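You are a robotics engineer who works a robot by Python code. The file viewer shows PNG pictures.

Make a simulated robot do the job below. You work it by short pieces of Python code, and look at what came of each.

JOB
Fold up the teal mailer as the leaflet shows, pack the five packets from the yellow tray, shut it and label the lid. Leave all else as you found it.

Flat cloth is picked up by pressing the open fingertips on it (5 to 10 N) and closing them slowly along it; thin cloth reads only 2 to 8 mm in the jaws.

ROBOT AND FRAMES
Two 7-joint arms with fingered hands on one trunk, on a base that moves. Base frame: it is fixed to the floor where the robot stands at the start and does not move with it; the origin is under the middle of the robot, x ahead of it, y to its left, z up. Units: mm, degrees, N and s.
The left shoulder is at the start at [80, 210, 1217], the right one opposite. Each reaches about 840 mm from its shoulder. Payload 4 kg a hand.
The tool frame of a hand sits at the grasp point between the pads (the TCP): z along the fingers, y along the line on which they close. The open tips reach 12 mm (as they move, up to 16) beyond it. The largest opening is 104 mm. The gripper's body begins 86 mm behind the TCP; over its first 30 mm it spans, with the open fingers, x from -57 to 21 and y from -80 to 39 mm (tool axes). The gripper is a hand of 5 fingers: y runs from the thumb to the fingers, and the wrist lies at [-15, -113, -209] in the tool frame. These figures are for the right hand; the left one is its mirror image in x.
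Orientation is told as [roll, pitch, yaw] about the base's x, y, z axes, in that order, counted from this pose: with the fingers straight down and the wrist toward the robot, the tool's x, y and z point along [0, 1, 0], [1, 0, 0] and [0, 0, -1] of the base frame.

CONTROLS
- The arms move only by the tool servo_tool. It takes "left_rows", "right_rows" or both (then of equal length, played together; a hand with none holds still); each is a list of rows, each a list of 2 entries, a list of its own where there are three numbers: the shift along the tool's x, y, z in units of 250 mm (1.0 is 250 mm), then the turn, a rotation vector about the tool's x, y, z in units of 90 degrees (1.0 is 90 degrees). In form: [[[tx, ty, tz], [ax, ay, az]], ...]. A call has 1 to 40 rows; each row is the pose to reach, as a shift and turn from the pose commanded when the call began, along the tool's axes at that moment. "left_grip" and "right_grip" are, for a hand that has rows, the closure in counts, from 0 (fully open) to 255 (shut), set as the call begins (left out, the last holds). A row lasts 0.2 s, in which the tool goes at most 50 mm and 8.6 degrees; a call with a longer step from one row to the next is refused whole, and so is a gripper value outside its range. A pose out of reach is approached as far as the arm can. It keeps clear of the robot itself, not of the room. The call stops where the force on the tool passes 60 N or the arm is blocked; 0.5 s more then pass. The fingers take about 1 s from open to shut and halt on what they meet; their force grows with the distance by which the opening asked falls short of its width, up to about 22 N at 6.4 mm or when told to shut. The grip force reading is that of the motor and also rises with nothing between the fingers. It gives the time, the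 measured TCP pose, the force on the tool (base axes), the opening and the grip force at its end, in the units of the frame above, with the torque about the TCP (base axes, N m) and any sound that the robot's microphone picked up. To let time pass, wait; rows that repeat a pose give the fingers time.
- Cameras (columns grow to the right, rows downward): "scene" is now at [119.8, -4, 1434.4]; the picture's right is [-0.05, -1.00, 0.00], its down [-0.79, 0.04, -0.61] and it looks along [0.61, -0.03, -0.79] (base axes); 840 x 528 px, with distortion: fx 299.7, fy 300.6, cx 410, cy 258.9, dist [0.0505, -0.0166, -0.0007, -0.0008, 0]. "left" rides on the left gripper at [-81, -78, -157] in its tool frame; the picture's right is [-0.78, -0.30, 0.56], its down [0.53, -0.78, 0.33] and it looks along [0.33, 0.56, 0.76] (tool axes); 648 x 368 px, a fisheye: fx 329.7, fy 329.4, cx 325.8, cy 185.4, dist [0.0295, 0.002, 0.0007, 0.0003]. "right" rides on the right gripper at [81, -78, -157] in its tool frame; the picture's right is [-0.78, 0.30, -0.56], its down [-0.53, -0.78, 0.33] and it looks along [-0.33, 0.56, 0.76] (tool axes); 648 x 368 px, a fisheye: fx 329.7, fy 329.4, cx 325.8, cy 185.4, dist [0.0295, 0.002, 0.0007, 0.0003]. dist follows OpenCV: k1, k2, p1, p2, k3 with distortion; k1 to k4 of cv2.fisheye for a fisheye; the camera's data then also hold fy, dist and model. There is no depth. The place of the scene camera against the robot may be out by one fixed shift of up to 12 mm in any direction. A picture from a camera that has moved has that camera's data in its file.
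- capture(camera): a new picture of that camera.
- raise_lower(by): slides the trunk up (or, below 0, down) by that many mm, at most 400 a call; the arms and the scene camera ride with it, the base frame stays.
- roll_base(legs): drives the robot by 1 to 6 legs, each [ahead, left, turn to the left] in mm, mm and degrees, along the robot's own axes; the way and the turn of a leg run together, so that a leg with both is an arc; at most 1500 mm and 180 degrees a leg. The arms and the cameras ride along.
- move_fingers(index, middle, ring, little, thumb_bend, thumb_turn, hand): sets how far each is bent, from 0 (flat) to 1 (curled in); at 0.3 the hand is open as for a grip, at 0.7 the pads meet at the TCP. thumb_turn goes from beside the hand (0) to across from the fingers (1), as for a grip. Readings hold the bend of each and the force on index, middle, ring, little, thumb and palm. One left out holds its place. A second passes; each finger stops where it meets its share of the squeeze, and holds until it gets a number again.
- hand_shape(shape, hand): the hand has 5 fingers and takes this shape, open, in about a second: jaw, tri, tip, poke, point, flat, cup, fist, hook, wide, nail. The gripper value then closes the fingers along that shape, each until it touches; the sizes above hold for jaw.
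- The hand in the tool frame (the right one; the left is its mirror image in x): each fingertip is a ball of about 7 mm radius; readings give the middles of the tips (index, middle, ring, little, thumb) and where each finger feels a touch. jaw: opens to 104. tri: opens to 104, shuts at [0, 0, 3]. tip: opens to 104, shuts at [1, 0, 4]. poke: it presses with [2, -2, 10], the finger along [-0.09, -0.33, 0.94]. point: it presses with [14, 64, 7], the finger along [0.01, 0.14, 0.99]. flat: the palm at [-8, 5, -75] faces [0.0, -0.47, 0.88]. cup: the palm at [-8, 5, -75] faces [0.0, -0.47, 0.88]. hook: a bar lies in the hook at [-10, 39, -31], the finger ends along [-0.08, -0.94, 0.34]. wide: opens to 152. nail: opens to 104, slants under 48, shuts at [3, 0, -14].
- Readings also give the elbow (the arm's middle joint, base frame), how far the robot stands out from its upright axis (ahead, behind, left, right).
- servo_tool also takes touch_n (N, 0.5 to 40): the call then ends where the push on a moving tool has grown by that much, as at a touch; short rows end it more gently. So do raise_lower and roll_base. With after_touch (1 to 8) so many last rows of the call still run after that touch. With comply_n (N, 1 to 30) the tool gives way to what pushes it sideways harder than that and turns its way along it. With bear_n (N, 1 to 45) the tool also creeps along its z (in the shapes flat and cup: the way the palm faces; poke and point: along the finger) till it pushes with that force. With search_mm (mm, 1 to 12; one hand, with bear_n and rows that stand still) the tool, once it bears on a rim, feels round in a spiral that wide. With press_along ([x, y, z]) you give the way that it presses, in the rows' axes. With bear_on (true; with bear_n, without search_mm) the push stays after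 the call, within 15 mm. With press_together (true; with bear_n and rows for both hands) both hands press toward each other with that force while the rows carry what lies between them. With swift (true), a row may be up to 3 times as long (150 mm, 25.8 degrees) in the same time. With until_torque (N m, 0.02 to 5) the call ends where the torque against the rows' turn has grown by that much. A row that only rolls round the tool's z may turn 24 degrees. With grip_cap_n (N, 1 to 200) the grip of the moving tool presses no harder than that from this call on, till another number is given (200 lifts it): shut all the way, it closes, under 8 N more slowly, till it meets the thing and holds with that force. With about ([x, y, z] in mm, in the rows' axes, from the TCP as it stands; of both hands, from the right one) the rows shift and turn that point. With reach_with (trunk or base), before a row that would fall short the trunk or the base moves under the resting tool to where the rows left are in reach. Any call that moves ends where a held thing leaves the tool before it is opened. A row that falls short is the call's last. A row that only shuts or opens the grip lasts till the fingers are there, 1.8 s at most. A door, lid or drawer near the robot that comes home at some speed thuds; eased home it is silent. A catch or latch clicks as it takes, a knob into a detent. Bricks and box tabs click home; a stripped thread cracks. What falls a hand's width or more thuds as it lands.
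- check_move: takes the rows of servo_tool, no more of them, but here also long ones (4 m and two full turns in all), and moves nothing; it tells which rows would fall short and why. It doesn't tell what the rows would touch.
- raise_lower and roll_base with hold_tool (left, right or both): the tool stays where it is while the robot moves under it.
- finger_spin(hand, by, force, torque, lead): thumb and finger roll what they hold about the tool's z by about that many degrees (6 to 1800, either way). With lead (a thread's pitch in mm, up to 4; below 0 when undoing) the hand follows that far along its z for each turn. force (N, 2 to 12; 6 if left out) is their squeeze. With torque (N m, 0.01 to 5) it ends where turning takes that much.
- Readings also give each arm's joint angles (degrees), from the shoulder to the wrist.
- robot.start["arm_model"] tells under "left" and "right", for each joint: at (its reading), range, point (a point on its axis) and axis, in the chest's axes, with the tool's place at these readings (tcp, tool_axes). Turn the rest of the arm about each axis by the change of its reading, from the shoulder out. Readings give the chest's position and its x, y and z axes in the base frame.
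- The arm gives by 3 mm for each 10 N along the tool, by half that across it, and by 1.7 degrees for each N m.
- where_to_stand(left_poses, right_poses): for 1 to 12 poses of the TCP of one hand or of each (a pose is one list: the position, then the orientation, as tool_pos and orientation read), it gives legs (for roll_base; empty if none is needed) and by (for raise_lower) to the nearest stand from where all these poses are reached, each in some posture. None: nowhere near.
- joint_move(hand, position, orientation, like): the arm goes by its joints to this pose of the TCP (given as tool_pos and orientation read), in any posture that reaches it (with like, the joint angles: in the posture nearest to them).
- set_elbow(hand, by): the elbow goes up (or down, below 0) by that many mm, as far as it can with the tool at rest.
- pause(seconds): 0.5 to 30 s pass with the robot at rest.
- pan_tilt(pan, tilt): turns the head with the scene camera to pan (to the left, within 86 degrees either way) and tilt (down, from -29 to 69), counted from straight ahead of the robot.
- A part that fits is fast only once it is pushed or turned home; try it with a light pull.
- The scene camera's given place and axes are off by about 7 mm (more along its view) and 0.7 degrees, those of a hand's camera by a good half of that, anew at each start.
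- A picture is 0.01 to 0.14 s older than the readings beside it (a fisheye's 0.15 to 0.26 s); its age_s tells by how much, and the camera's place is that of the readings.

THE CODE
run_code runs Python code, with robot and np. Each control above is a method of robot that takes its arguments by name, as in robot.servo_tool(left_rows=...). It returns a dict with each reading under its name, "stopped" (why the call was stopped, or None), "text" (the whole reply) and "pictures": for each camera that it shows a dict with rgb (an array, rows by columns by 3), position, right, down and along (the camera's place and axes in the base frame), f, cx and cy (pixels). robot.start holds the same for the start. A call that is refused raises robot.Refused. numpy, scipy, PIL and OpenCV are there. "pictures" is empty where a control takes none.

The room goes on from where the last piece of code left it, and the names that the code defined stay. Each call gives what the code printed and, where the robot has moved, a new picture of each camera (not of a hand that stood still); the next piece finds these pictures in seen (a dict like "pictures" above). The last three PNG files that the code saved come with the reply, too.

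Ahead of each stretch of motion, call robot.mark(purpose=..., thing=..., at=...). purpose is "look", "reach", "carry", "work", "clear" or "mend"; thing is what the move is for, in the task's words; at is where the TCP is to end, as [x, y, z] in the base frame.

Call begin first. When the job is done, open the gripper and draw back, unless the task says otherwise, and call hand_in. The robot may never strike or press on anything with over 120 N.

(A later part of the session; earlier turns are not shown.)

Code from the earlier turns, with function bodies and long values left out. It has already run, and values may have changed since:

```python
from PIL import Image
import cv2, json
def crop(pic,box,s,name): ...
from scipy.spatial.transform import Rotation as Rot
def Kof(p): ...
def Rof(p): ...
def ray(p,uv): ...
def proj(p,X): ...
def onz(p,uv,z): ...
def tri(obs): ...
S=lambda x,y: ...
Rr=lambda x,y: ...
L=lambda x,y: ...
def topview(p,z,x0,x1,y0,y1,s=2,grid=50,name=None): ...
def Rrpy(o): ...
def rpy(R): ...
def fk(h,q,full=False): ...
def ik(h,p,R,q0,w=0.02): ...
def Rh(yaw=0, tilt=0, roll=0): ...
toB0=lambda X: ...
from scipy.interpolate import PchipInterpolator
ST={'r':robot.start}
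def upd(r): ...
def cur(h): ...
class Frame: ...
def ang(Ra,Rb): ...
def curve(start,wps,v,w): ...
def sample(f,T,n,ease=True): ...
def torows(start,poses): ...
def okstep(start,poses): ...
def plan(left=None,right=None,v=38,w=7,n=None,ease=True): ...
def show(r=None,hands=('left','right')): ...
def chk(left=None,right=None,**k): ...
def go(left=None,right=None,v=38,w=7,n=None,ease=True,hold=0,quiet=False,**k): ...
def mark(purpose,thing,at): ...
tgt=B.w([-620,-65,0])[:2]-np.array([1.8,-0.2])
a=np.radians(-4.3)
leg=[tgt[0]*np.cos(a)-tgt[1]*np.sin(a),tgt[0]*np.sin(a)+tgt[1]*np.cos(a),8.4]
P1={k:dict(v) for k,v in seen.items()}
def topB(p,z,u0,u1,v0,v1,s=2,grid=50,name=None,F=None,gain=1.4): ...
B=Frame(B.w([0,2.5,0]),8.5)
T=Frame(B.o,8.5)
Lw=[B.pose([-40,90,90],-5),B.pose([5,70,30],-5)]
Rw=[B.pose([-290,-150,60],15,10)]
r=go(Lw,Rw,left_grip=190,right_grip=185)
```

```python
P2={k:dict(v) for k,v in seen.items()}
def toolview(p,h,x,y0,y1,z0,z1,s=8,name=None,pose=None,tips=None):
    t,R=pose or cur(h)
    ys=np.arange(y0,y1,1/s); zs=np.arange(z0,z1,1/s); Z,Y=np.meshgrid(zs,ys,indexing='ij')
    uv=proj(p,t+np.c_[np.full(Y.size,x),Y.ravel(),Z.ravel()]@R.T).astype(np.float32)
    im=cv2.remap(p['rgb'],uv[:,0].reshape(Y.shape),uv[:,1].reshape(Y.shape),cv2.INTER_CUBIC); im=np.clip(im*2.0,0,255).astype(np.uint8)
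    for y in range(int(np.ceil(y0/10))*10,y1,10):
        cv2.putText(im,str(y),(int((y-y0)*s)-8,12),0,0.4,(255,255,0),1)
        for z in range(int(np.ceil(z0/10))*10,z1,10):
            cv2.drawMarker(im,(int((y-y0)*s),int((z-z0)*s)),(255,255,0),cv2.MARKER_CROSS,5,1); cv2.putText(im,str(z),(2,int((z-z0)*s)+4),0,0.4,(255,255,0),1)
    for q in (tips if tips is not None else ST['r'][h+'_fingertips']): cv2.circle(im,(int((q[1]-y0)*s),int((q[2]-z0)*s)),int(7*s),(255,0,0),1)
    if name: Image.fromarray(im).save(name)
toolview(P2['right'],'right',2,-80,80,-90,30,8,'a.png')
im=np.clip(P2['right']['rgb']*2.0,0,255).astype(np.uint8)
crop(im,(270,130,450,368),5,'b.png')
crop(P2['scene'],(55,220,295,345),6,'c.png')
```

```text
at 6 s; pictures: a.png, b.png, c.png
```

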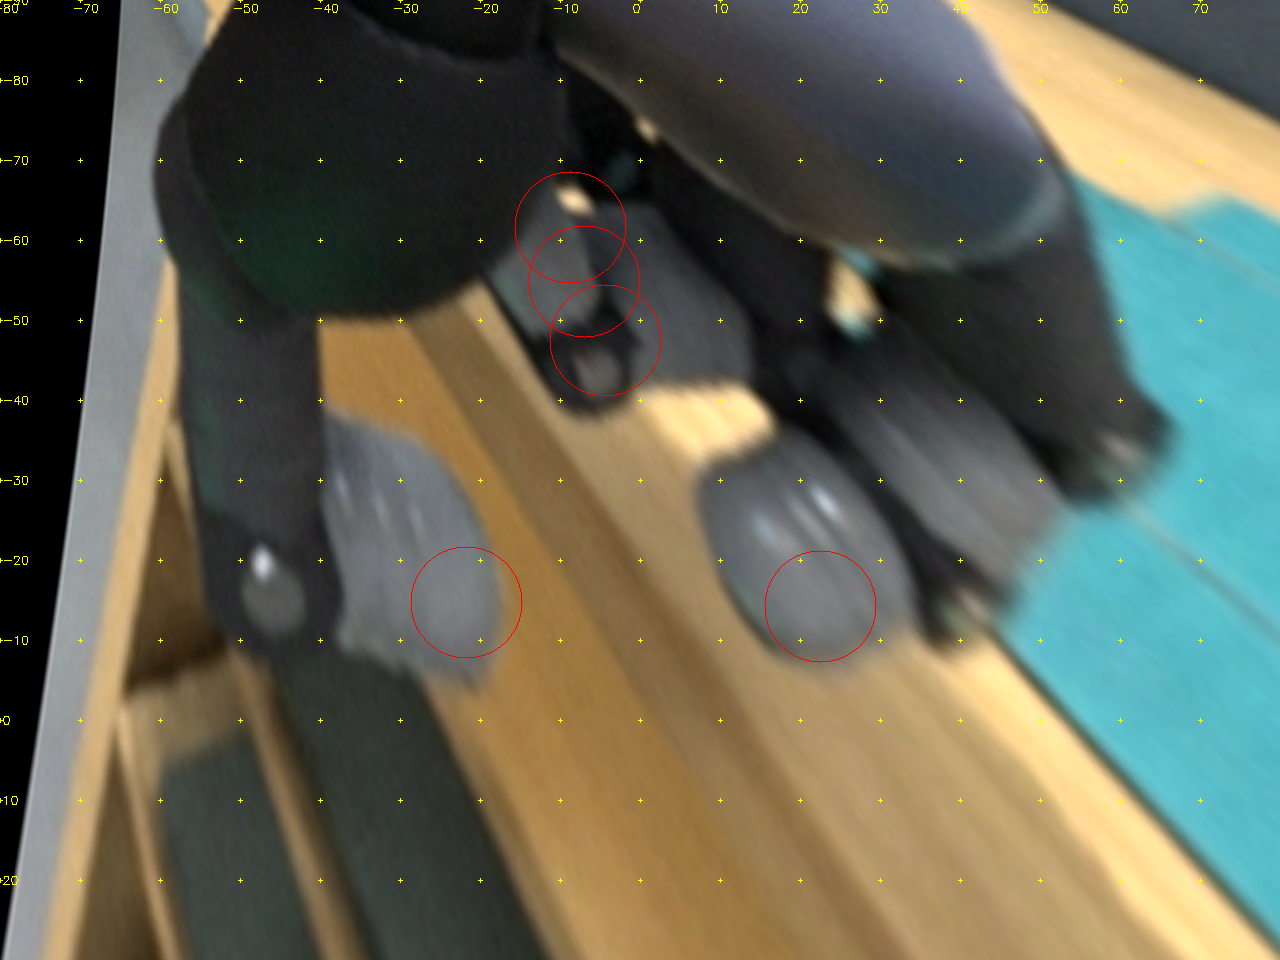

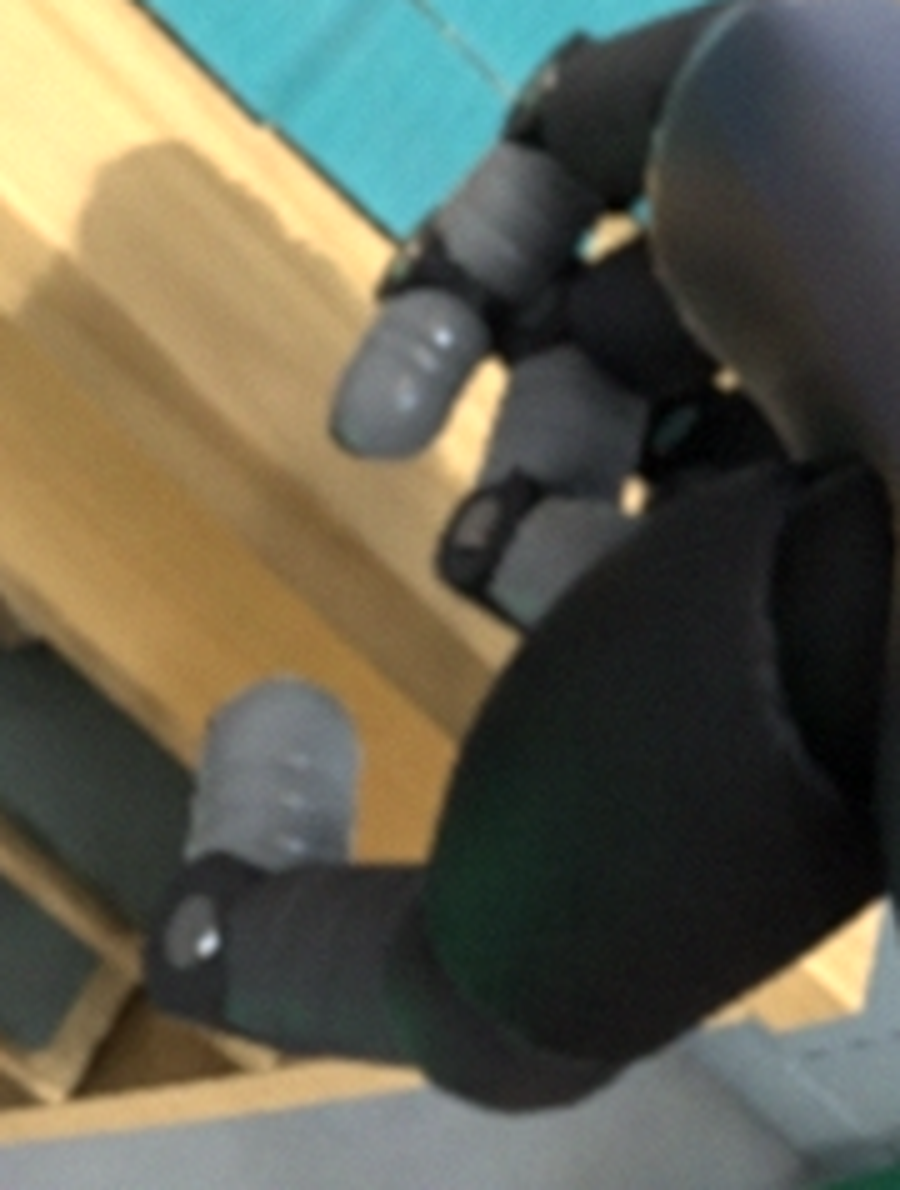

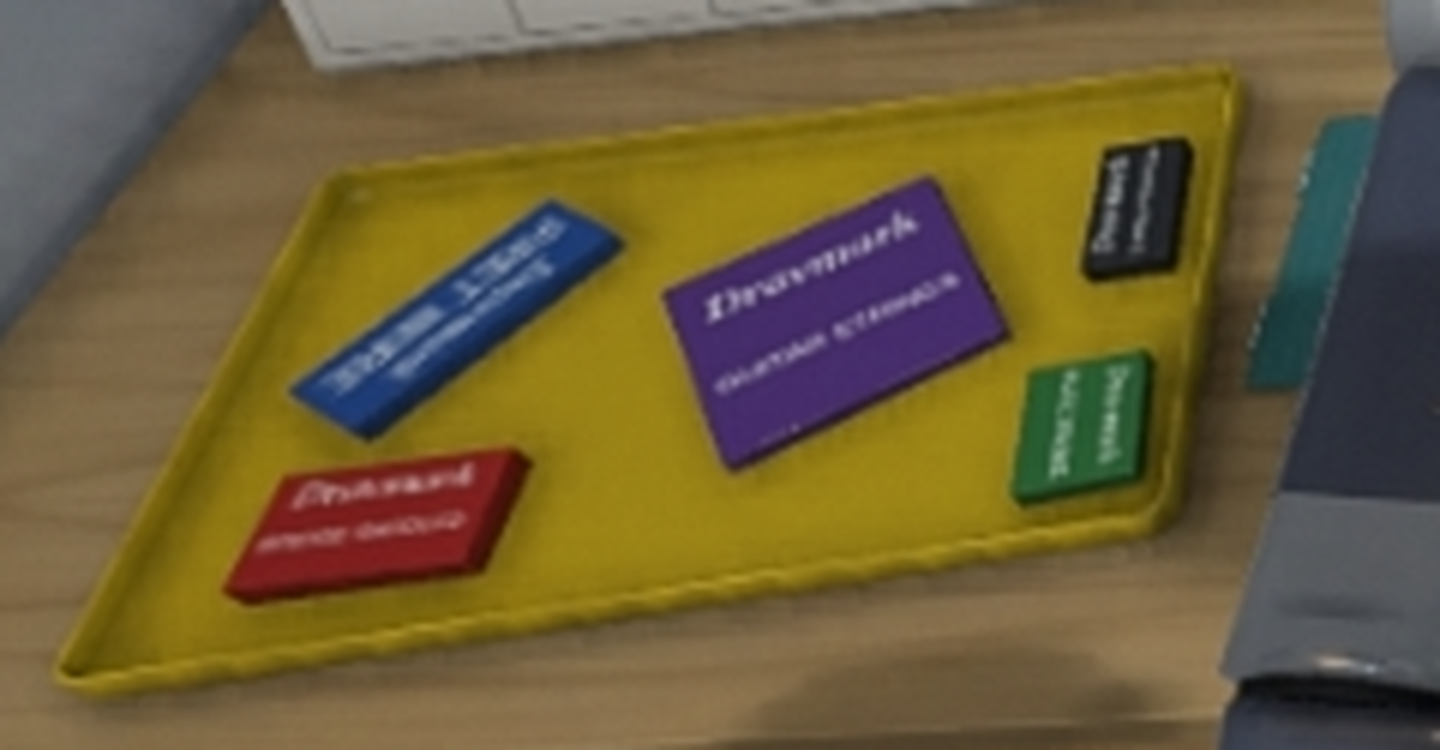

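```python
r=go(left=[B.pose([5,70,5],-5)],v=6,touch_n=3)
p,R=cur('left'); print('tip z',B.l(p+np.array(r['left_fingertips'])@R.T)[:,2]-7)
if r['stopped']:
    d=B.R@np.array([-95,-68,0.])
    mark('work','teal mailer',p+d)
    r=go(left=[(p,R)],n=3,bear_n=7)
    p,R=cur('left')
    r=go(left=[(p+d,R)],v=14,bear_n=7,bear_on=True)
    print(r['text'][:400])
```

```text
t 7.6 stopped: stopped in row 4 (left hand): the force on the tool changed by as much as was asked; the commanded pose now lies on the row's line, as far along as the tool got
left B [ 3.3 69.1 14.3] rpyB [ 0.  -0.1 -5.1] F [-0.7 -0.4 -0.7] gap 26.9 ff [0.1, 0.0, 0.0, 0.1, 0.1, 0.1]
   idx [21.1 61.6  9.6] mid [25.  78.2 10.5] thumb [-18.4  70.8  11.1] q [ -5.  32.  -2.  68.   0. -63.   2.]
tip z [ 2.6  3.5  6.9 19.6  4.1]
t 8.4 stopped: None
left B [ 3.5 68.9 14.1] rpyB [-0.1 -0.2 -5.1] F [-2.2  1.   7.5] gap 26.9 ff [0.9, 0.2, 0.0, 0.0, 6.9, 0.1]
   idx [21.3 61.3  9.5] mid [25.2 78.  10.4] thumb [-18.3  70.6  10.9] q [ -5.  33.  -2.  67.   0. -62.   2.]
  >> left_touch: [[-9.9, 20.9, 12.8], -, -, -, [-2.5, -25.0, 11.8]]
t 10.6 stopped: None
left B [-89.2   3.5  15.5] rpyB [-0.1 -0.5 -5.1] F [2.7 1.6 8. ] gap 24.0 ff [0.0, 0.0, 0.0, 0.0, 7.9, 0.0]
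   idx [-71.3  -4.   11. ] mid [-67.5  12.6  11.9] thumb [-109.8    4.9   11.4] q [-14.  18.  -6.  87.  -8. -69.  16.]
  >> left_touch: [-, -, -, -, [-3.3, -23.5, 13.5]]
time_s: 10.6
left_tool_pos: [608.9, 29.8, 815.5]
left_orientation: [-0.1, -0.5, 3.4]
left_force: [2.4, 2.0, 8.0]
left_still pressing with: 7
left_torque: [0.0, 0.16, -0.03]
left_finger_gap: 24.0
left_grasp_force: 0.2
left_shape: jaw
left_bend: [0.6, 0.6, 0.6, 0.59, 0.61, 1.0]
left_finger forces: [0.0, 0.0, 0.0, 0.0, 7.9, 0.0]
left_fingertips: [[-5.9, 18.4, 4.7], [11.0, 20.8, 3.8], [26.9, 21.0, 0.4
at 11 s; pictures: scene, left
```

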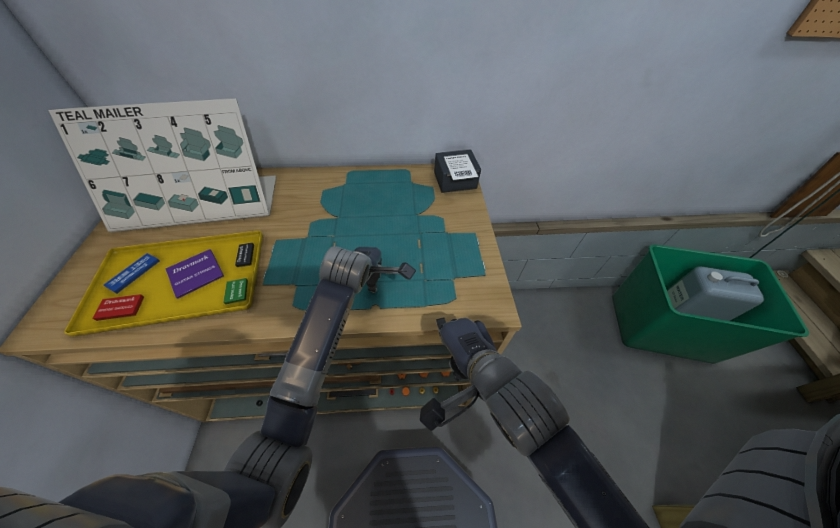

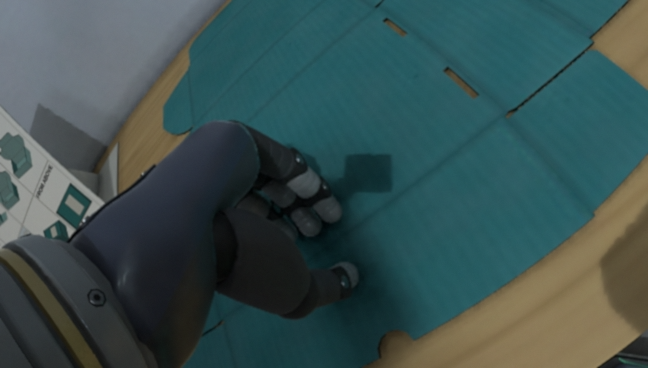

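```python
mark('mend','teal mailer',B.w([0,70,-4]))
r=go(left=[B.pose([-70,20,28],-5),B.pose([0,70,24],-5)],left_grip=0)
r=upd(robot.hand_shape(shape='wide',hand='left')); print(r['left_fingertips'],r['left_bend'])
r=go(left=[B.pose([0,70,-14],-5)],v=6,touch_n=3)
p,R=cur('left'); print('tip z',B.l(p+np.array(r['left_fingertips'])@R.T)[:,2]-7)
if r['stopped']:
    r=go(left=[(p,R)],n=3,bear_n=6)
```

```text
t 11.8 stopped: None
left B [-3.1 66.9 18.1] rpyB [-0.1  0.4 -5.1] F [ 0.6  1.  -0.4] gap 101.0 ff [0.0, 0.0, 0.0, 0.0, 0.0, 0.0]
   idx [54.9 56.4 15.7] mid [56.4 72.3 13.7] thumb [-63.1  72.4  16.3] q [ -5.  32.  -2.  69.   0. -64.   2.]
[[-5.5, 82.4, -13.2], [11.3, 80.9, -10.5], [27.5, 79.7, -13.4], [44.6, 73.3, -31.7], [-0.7, -82.5, -13.8]] [0.15, 0.18, 0.16, 0.07, 0.0, 1.0]
t 14.6 stopped: stopped in row 6 (left hand): the force on the tool changed by as much as was asked; the commanded pose now lies on the row's line, as far along as the tool got
left B [ 0.4 68.8 -4.5] rpyB [ 0.  -0.2 -5.2] F [ 0.5 -0.6  0.9] gap 152.0 ff [0.0, 0.8, 0.0, 0.0, 0.0, 0.1]
   idx [81.6 55.5 11.1] mid [85.4 72.1  9.9] thumb [-82.8  76.8   9.8] q [ -5.  31.  -2.  66.  -0. -60.   2.]
  >> left_touch: [-, [9.0, 88.1, -7.0], -, -, -]
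tip z [ 4.1  2.9  6.4 25.6  2.8]
t 15.7 stopped: None
left B [ 0.5 68.6 -5.4] rpyB [-0.  -0.7 -5.3] F [0.3 1.2 5.8] gap 152.0 ff [0.0, 3.8, 0.0, 0.0, 1.7, 0.1]
   idx [81.5 55.2 10.9] mid [85.4 71.8  9.7] thumb [-83.6  76.5  10.3] q [ -5.  31.  -2.  66.  -0. -59.   2.]
  >> left_touch: [-, [9.6, 88.1, -6.8], -, -, [-0.1, -84.3, -9.7]]
at 16 s; pictures: scene, left
```

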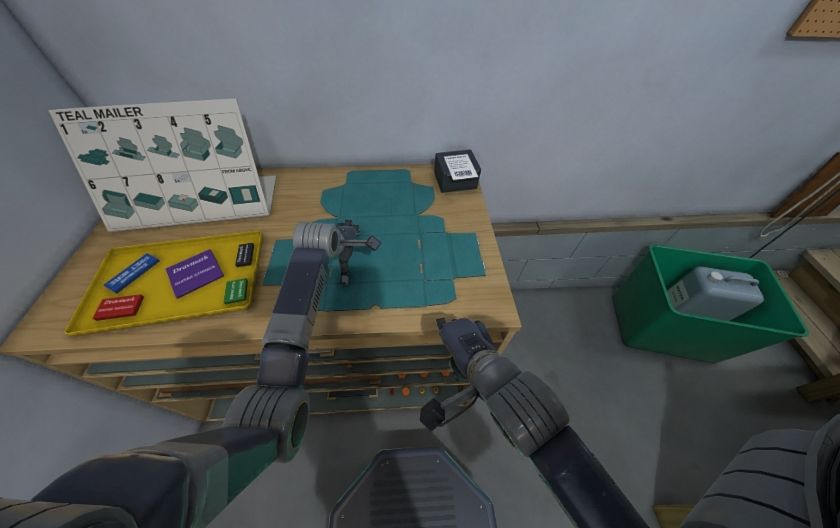

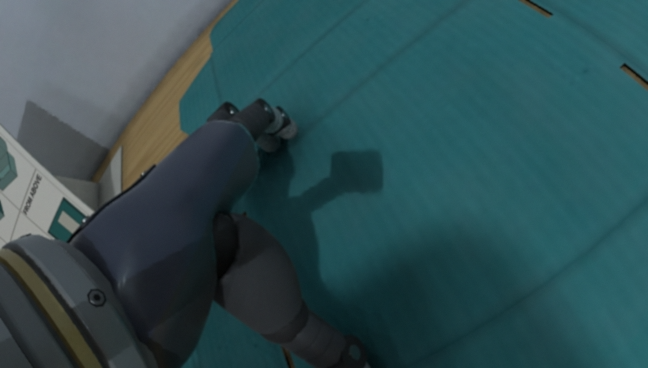

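```python
p,R=cur('left'); d=B.R@np.array([-95,-68,0.])
mark('work','teal mailer',p+d)
r=go(left=[(p+d,R)],v=14,bear_n=6)
print(r['left_touch'] if 'left_touch' in r else '')
```

```text
t 18.0 stopped: None
left B [-93.    0.7  -5.5] rpyB [ 0.3 -1.1 -4.8] F [1.4 1.4 5.1] gap 151.7 ff [0.1, 4.8, 0.0, 0.1, 0.1, 0.0]
   idx [-11.9 -12.1  11.3] mid [-8.2  4.5 10.3] thumb [-177.2    7.1    7.6] q [-15.  16.  -6.  85.  -9. -65.  17.]
  >> left_touch: [-, [9.4, 87.5, -6.7], -, -, -]
[None, [9.4, 87.5, -6.7], None, None, None]
at 18 s; pictures: scene, left
```

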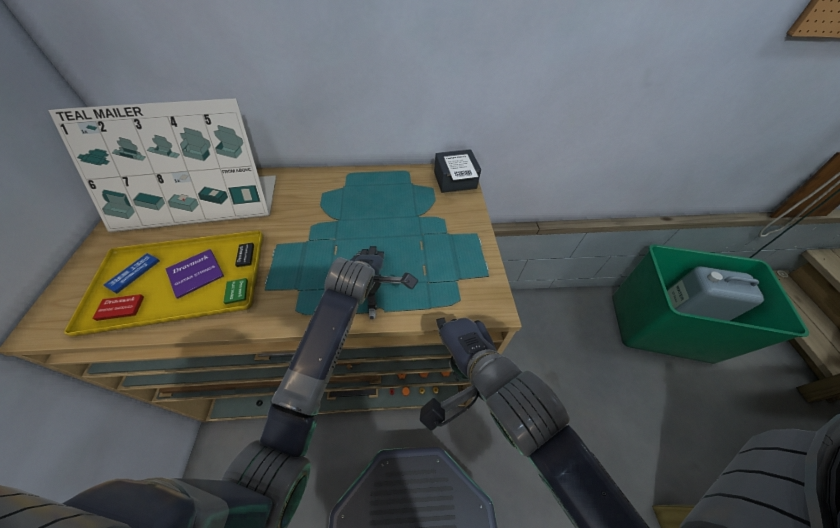

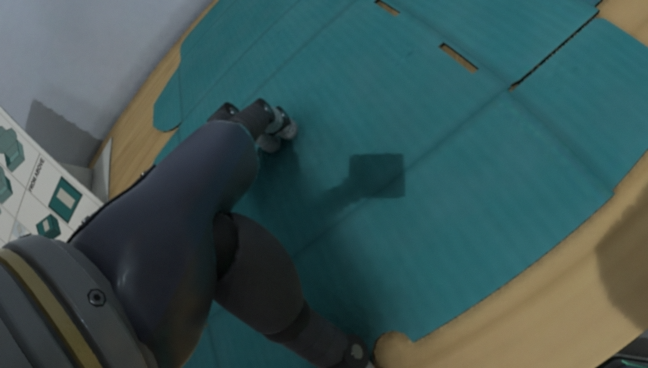

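```python
mark('mend','teal mailer',B.w([30,20,-10]))
r=go(left=[B.pose([-80,3,10],-5),B.pose([30,20,10],-5,-2)])
r=upd(robot.move_fingers(hand='left',index=0,middle=0,ring=0,little=0)); tp=np.array(r['left_fingertips']); print(tp,r['left_bend'])
j=np.argmax(tp[:3,2]); tl=np.degrees(np.arctan2(tp[j,2]-tp[4,2],tp[j,1]-tp[4,1])); print('tilt',tl)
zt=2.5+7+tp[4,2]*np.cos(np.radians(tl))-tp[4,1]*np.sin(np.radians(tl)); print(zt)
r=go(left=[B.pose([30,20,zt+5],-5,tl-.7)],quiet=True)
r=go(left=[B.pose([30,20,zt-8],-5,tl-.7)],v=5,touch_n=3)
p,R=cur('left')
if r['stopped']:
    r=go(left=[(p,R)],n=3,bear_n=6); print(r['left_fingertips'])
```

```text
t 19.9 stopped: None
left B [28.3 21.2  4. ] rpyB [-0.2  3.3 -5.4] F [-0.6 -0.3 -1.2] gap 151.7 ff [0.0, 0.0, 0.0, 0.0, 0.0, 0.1]
   idx [110.2   7.6  14.6] mid [112.4  24.6  11.9] thumb [-53.2  28.6  23.9] q [-10.  41.  -4.  53.  -2. -61.   8.]
[[-11.9  95.6 -23.8]
 [ 10.1  87.9  -8.8]
 [ 33.5  94.1 -20.9]
 [ 53.8  76.7 -38. ]
 [ -0.3 -82.9 -15.2]] [0.01, 0.13, 0.04, 0.0, 0.0, 1.0]
tilt 2.1459105049034854
-2.585195649408913
t 23.1 stopped: stopped in row 3 (left hand): the force on the tool changed by as much as was asked; the commanded pose now lies on the row's line, as far along as the tool got
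left B [31.1 19.7 -4.1] rpyB [ 0.1 -1.  -4.9] F [ 0.7 -0.4  0.9] gap 165.9 ff [0.0, 0.0, 0.0, 0.0, 1.1, 0.0]
   idx [125.9   0.5  22.7] mid [136.3  21.5  15.3] thumb [-51.7  26.5   9.7] q [-10.  38.  -4.  55.  -4. -56.  10.]
  >> left_touch: [-, -, -, -, [-0.2, -83.9, -7.5]]
t 24.2 stopped: None
left B [31.  18.4 -4.4] rpyB [ 0.1 -0.7 -4.9] F [-0.3 -0.8  5.5] gap 166.5 ff [0.1, 0.1, 0.0, 0.1, 4.8, 0.0]
   idx [125.9  -0.8  21.9] mid [136.8  19.9  16. ] thumb [-51.8  25.2   9.8] q [-10.  38.  -4.  54.  -4. -55.  10.]
  >> left_touch: [-, -, -, -, [-0.4, -84.4, -9.9]]
[[-11.0, 96.5, -25.1], [10.5, 105.5, -19.1], [33.3, 98.2, -23.7], [54.0, 78.2, -38.0], [-0.3, -82.9, -15.2]]
at 24 s; pictures: scene, left
```

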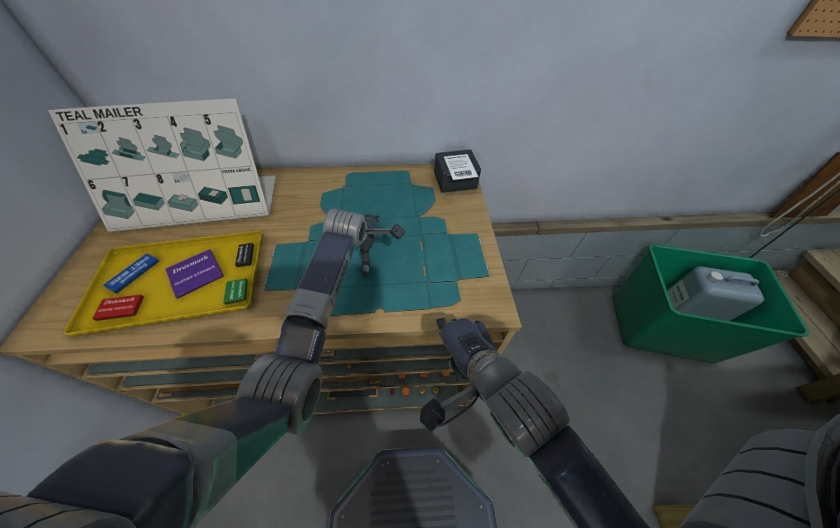

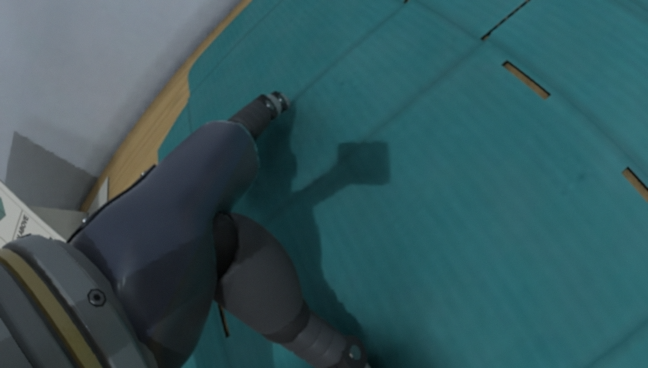

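```python
p,R=cur('left'); d=B.R@np.array([-86,-62,0.])
th=B.l(p+R@np.array(r['left_fingertips'][4])); off=r['left_fingertips'][4]
a1=B.at(th,off,-5,-1.9); a2=(a1[0]+d,a1[1])
mark('work','teal mailer',a2[0])
r=go(left=[(a1[0]+d*0.04,a1[1]),a2],v=13,w=1.5,bear_n=6)
```

```text
t 26.7 stopped: None
left B [-56.6 -43.3  -9.1] rpyB [-0.4  1.7 -5. ] F [1.1 1.5 4.7] gap 166.4 ff [0.1, 0.0, 0.1, 0.0, 4.8, 0.1]
   idx [ 39.2 -62.5  13.2] mid [ 54.7 -42.   11.6] thumb [-140.3  -34.6    8.2] q [-19.  27.  -6.  71.  -9. -65.  22.]
  >> left_touch: [-, -, -, -, [1.8, -83.3, -8.6]]
at 27 s; pictures: scene, left
```

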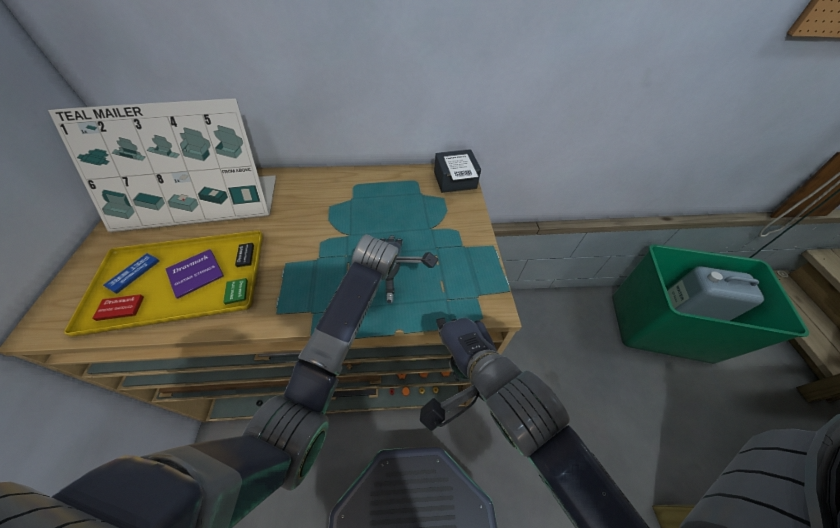

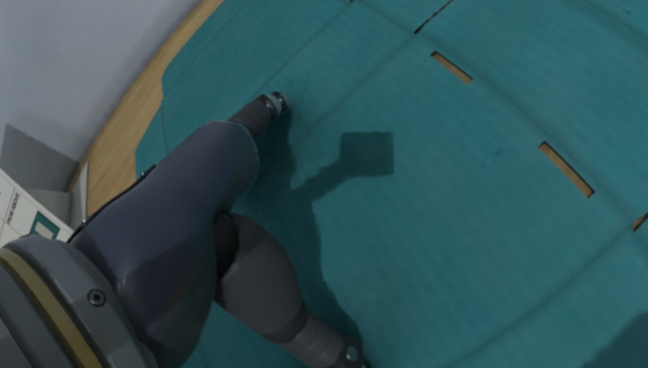

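```python
def cap(c):
    r=robot.capture(camera=c); return r['pictures'][c]
pr=cap('right'); P3={'scene':dict(seen['scene']),'left':dict(seen['left']),'right':pr}
for k,n in (('scene','a'),('right','b'),('left','c')): topB(P3[k],2.5,-320,380,-400,330,1.7,name=n+'.png',F=T)
```

```text
at 27 s; pictures: a.png, b.png, c.png
```

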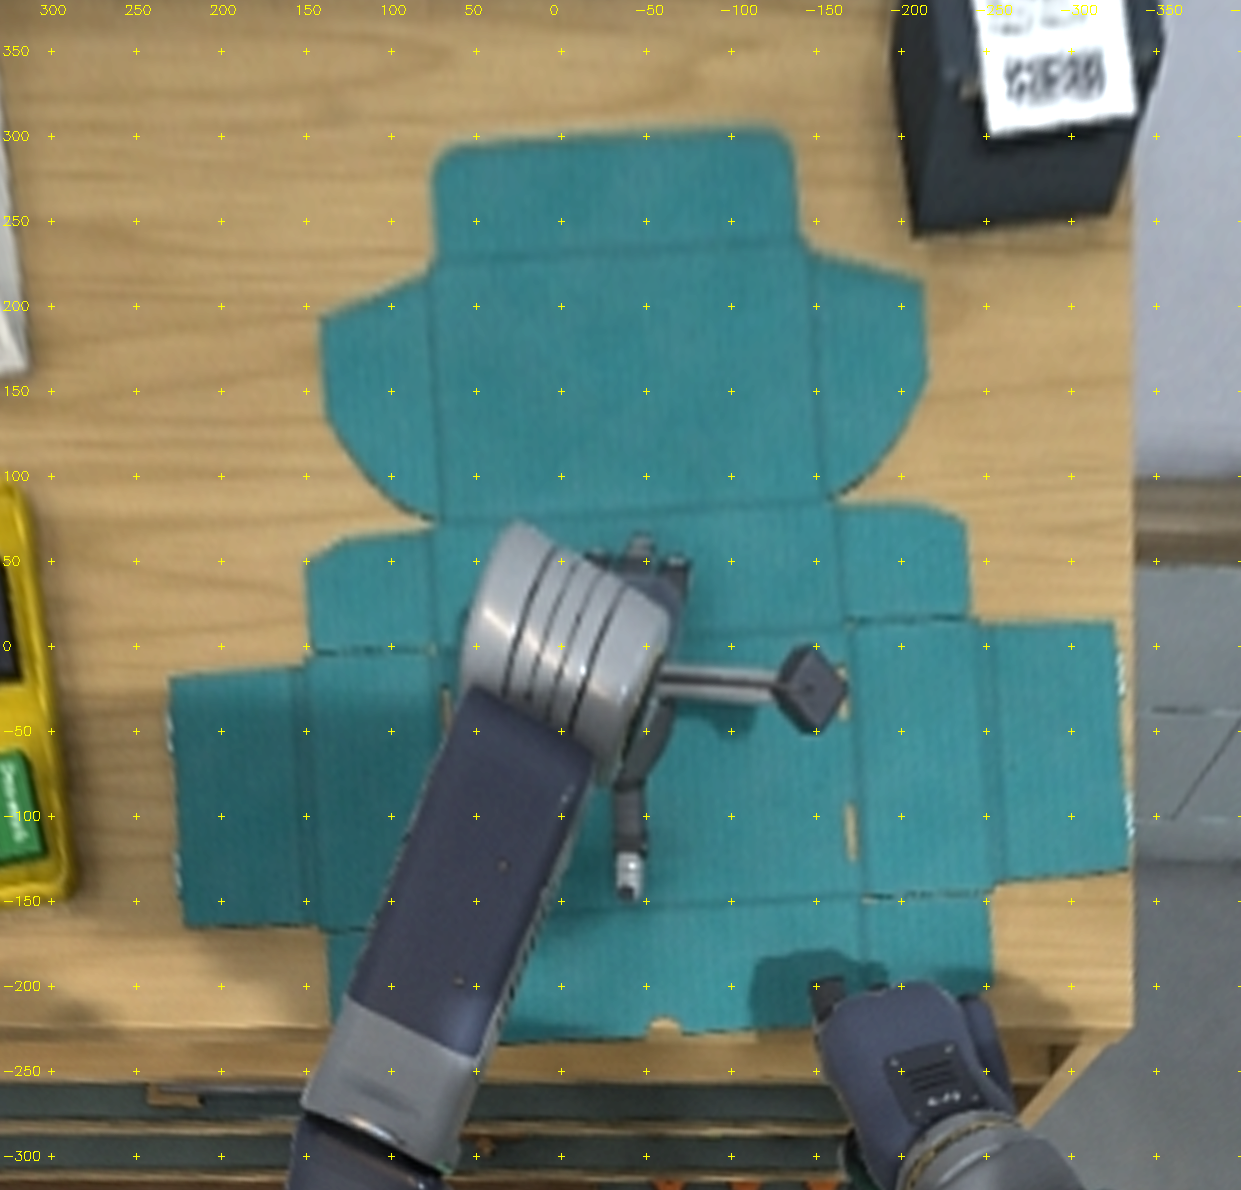

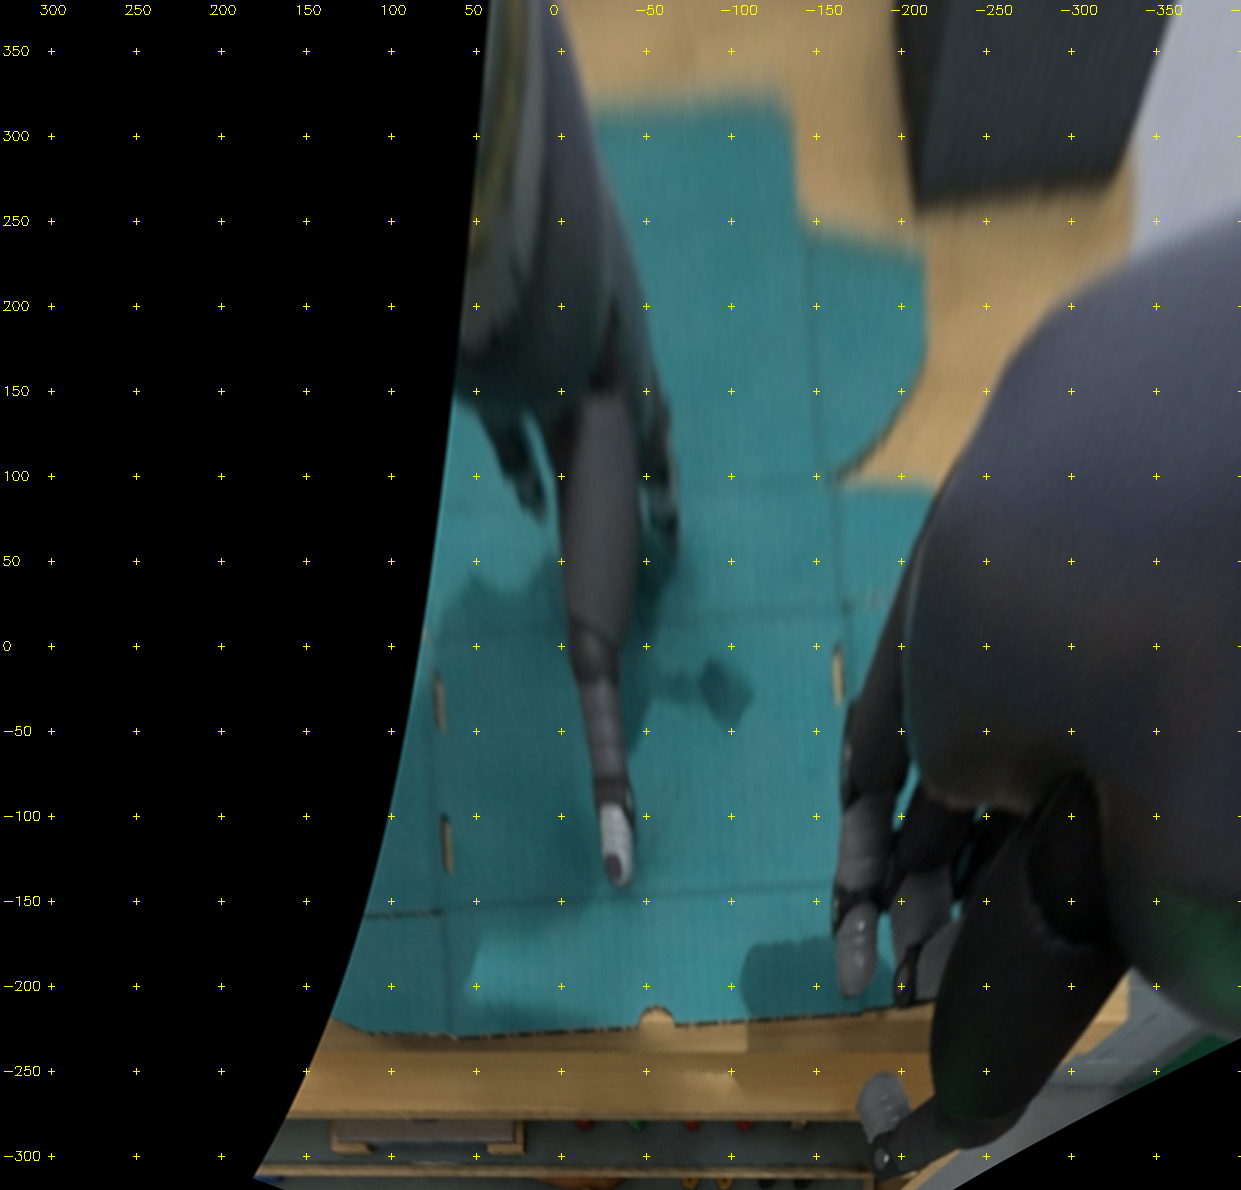

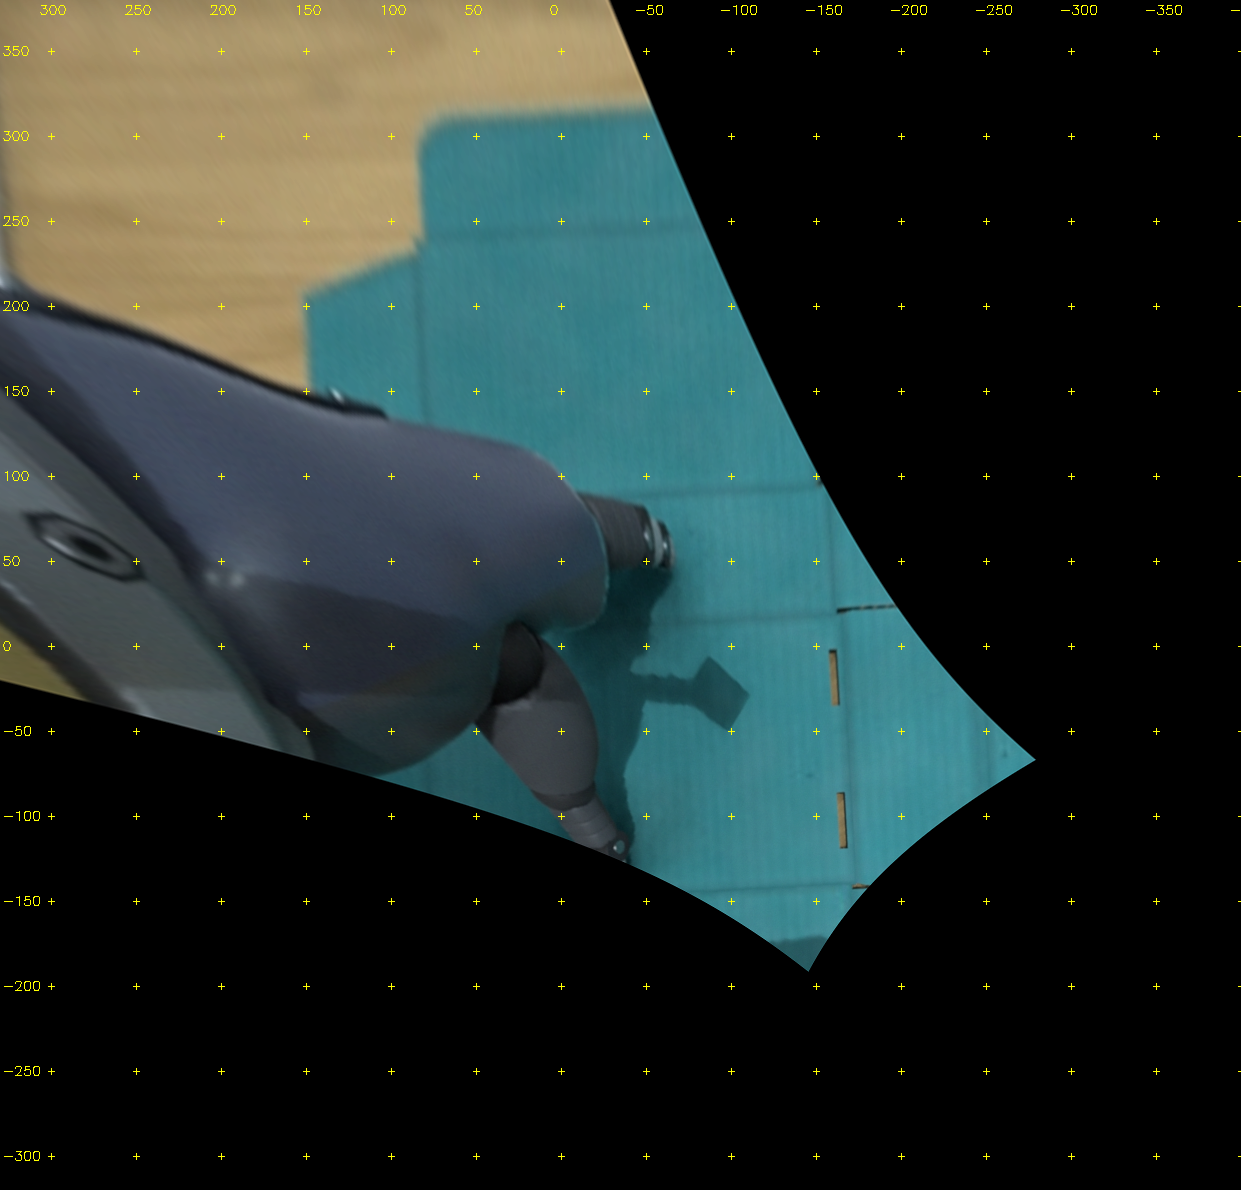

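```python
p,R=cur('left'); d=T.R@np.array([-30,-24,0.])
mark('work','teal mailer',p+d)
r=go(left=[(p+d,R)],v=10,bear_n=6)
P4={'scene':cap('scene'),'right':cap('right'),'left':cap('left')}
for k,n in (('scene','a'),('right','b'),('left','c')): topB(P4[k],2.5,-320,380,-400,330,1.7,name=n+'.png',F=T)
```

```text
t 28.0 stopped: None
left B [-85.3 -66.8  -9.9] rpyB [-0.4  1.8 -5.3] F [1.7 1.5 4.9] gap 166.4 ff [0.0, 0.2, 0.1, 0.0, 5.2, 0.0]
   idx [ 10.5 -86.6  12.2] mid [ 24.7 -66.7   9.7] thumb [-169.   -57.7    7.5] q [-22.  24.  -8.  75. -12. -67.  26.]
  >> left_touch: [-, -, -, -, [2.5, -84.0, -9.6]]
at 28 s; pictures: scene, left, a.png, b.png, c.png
```

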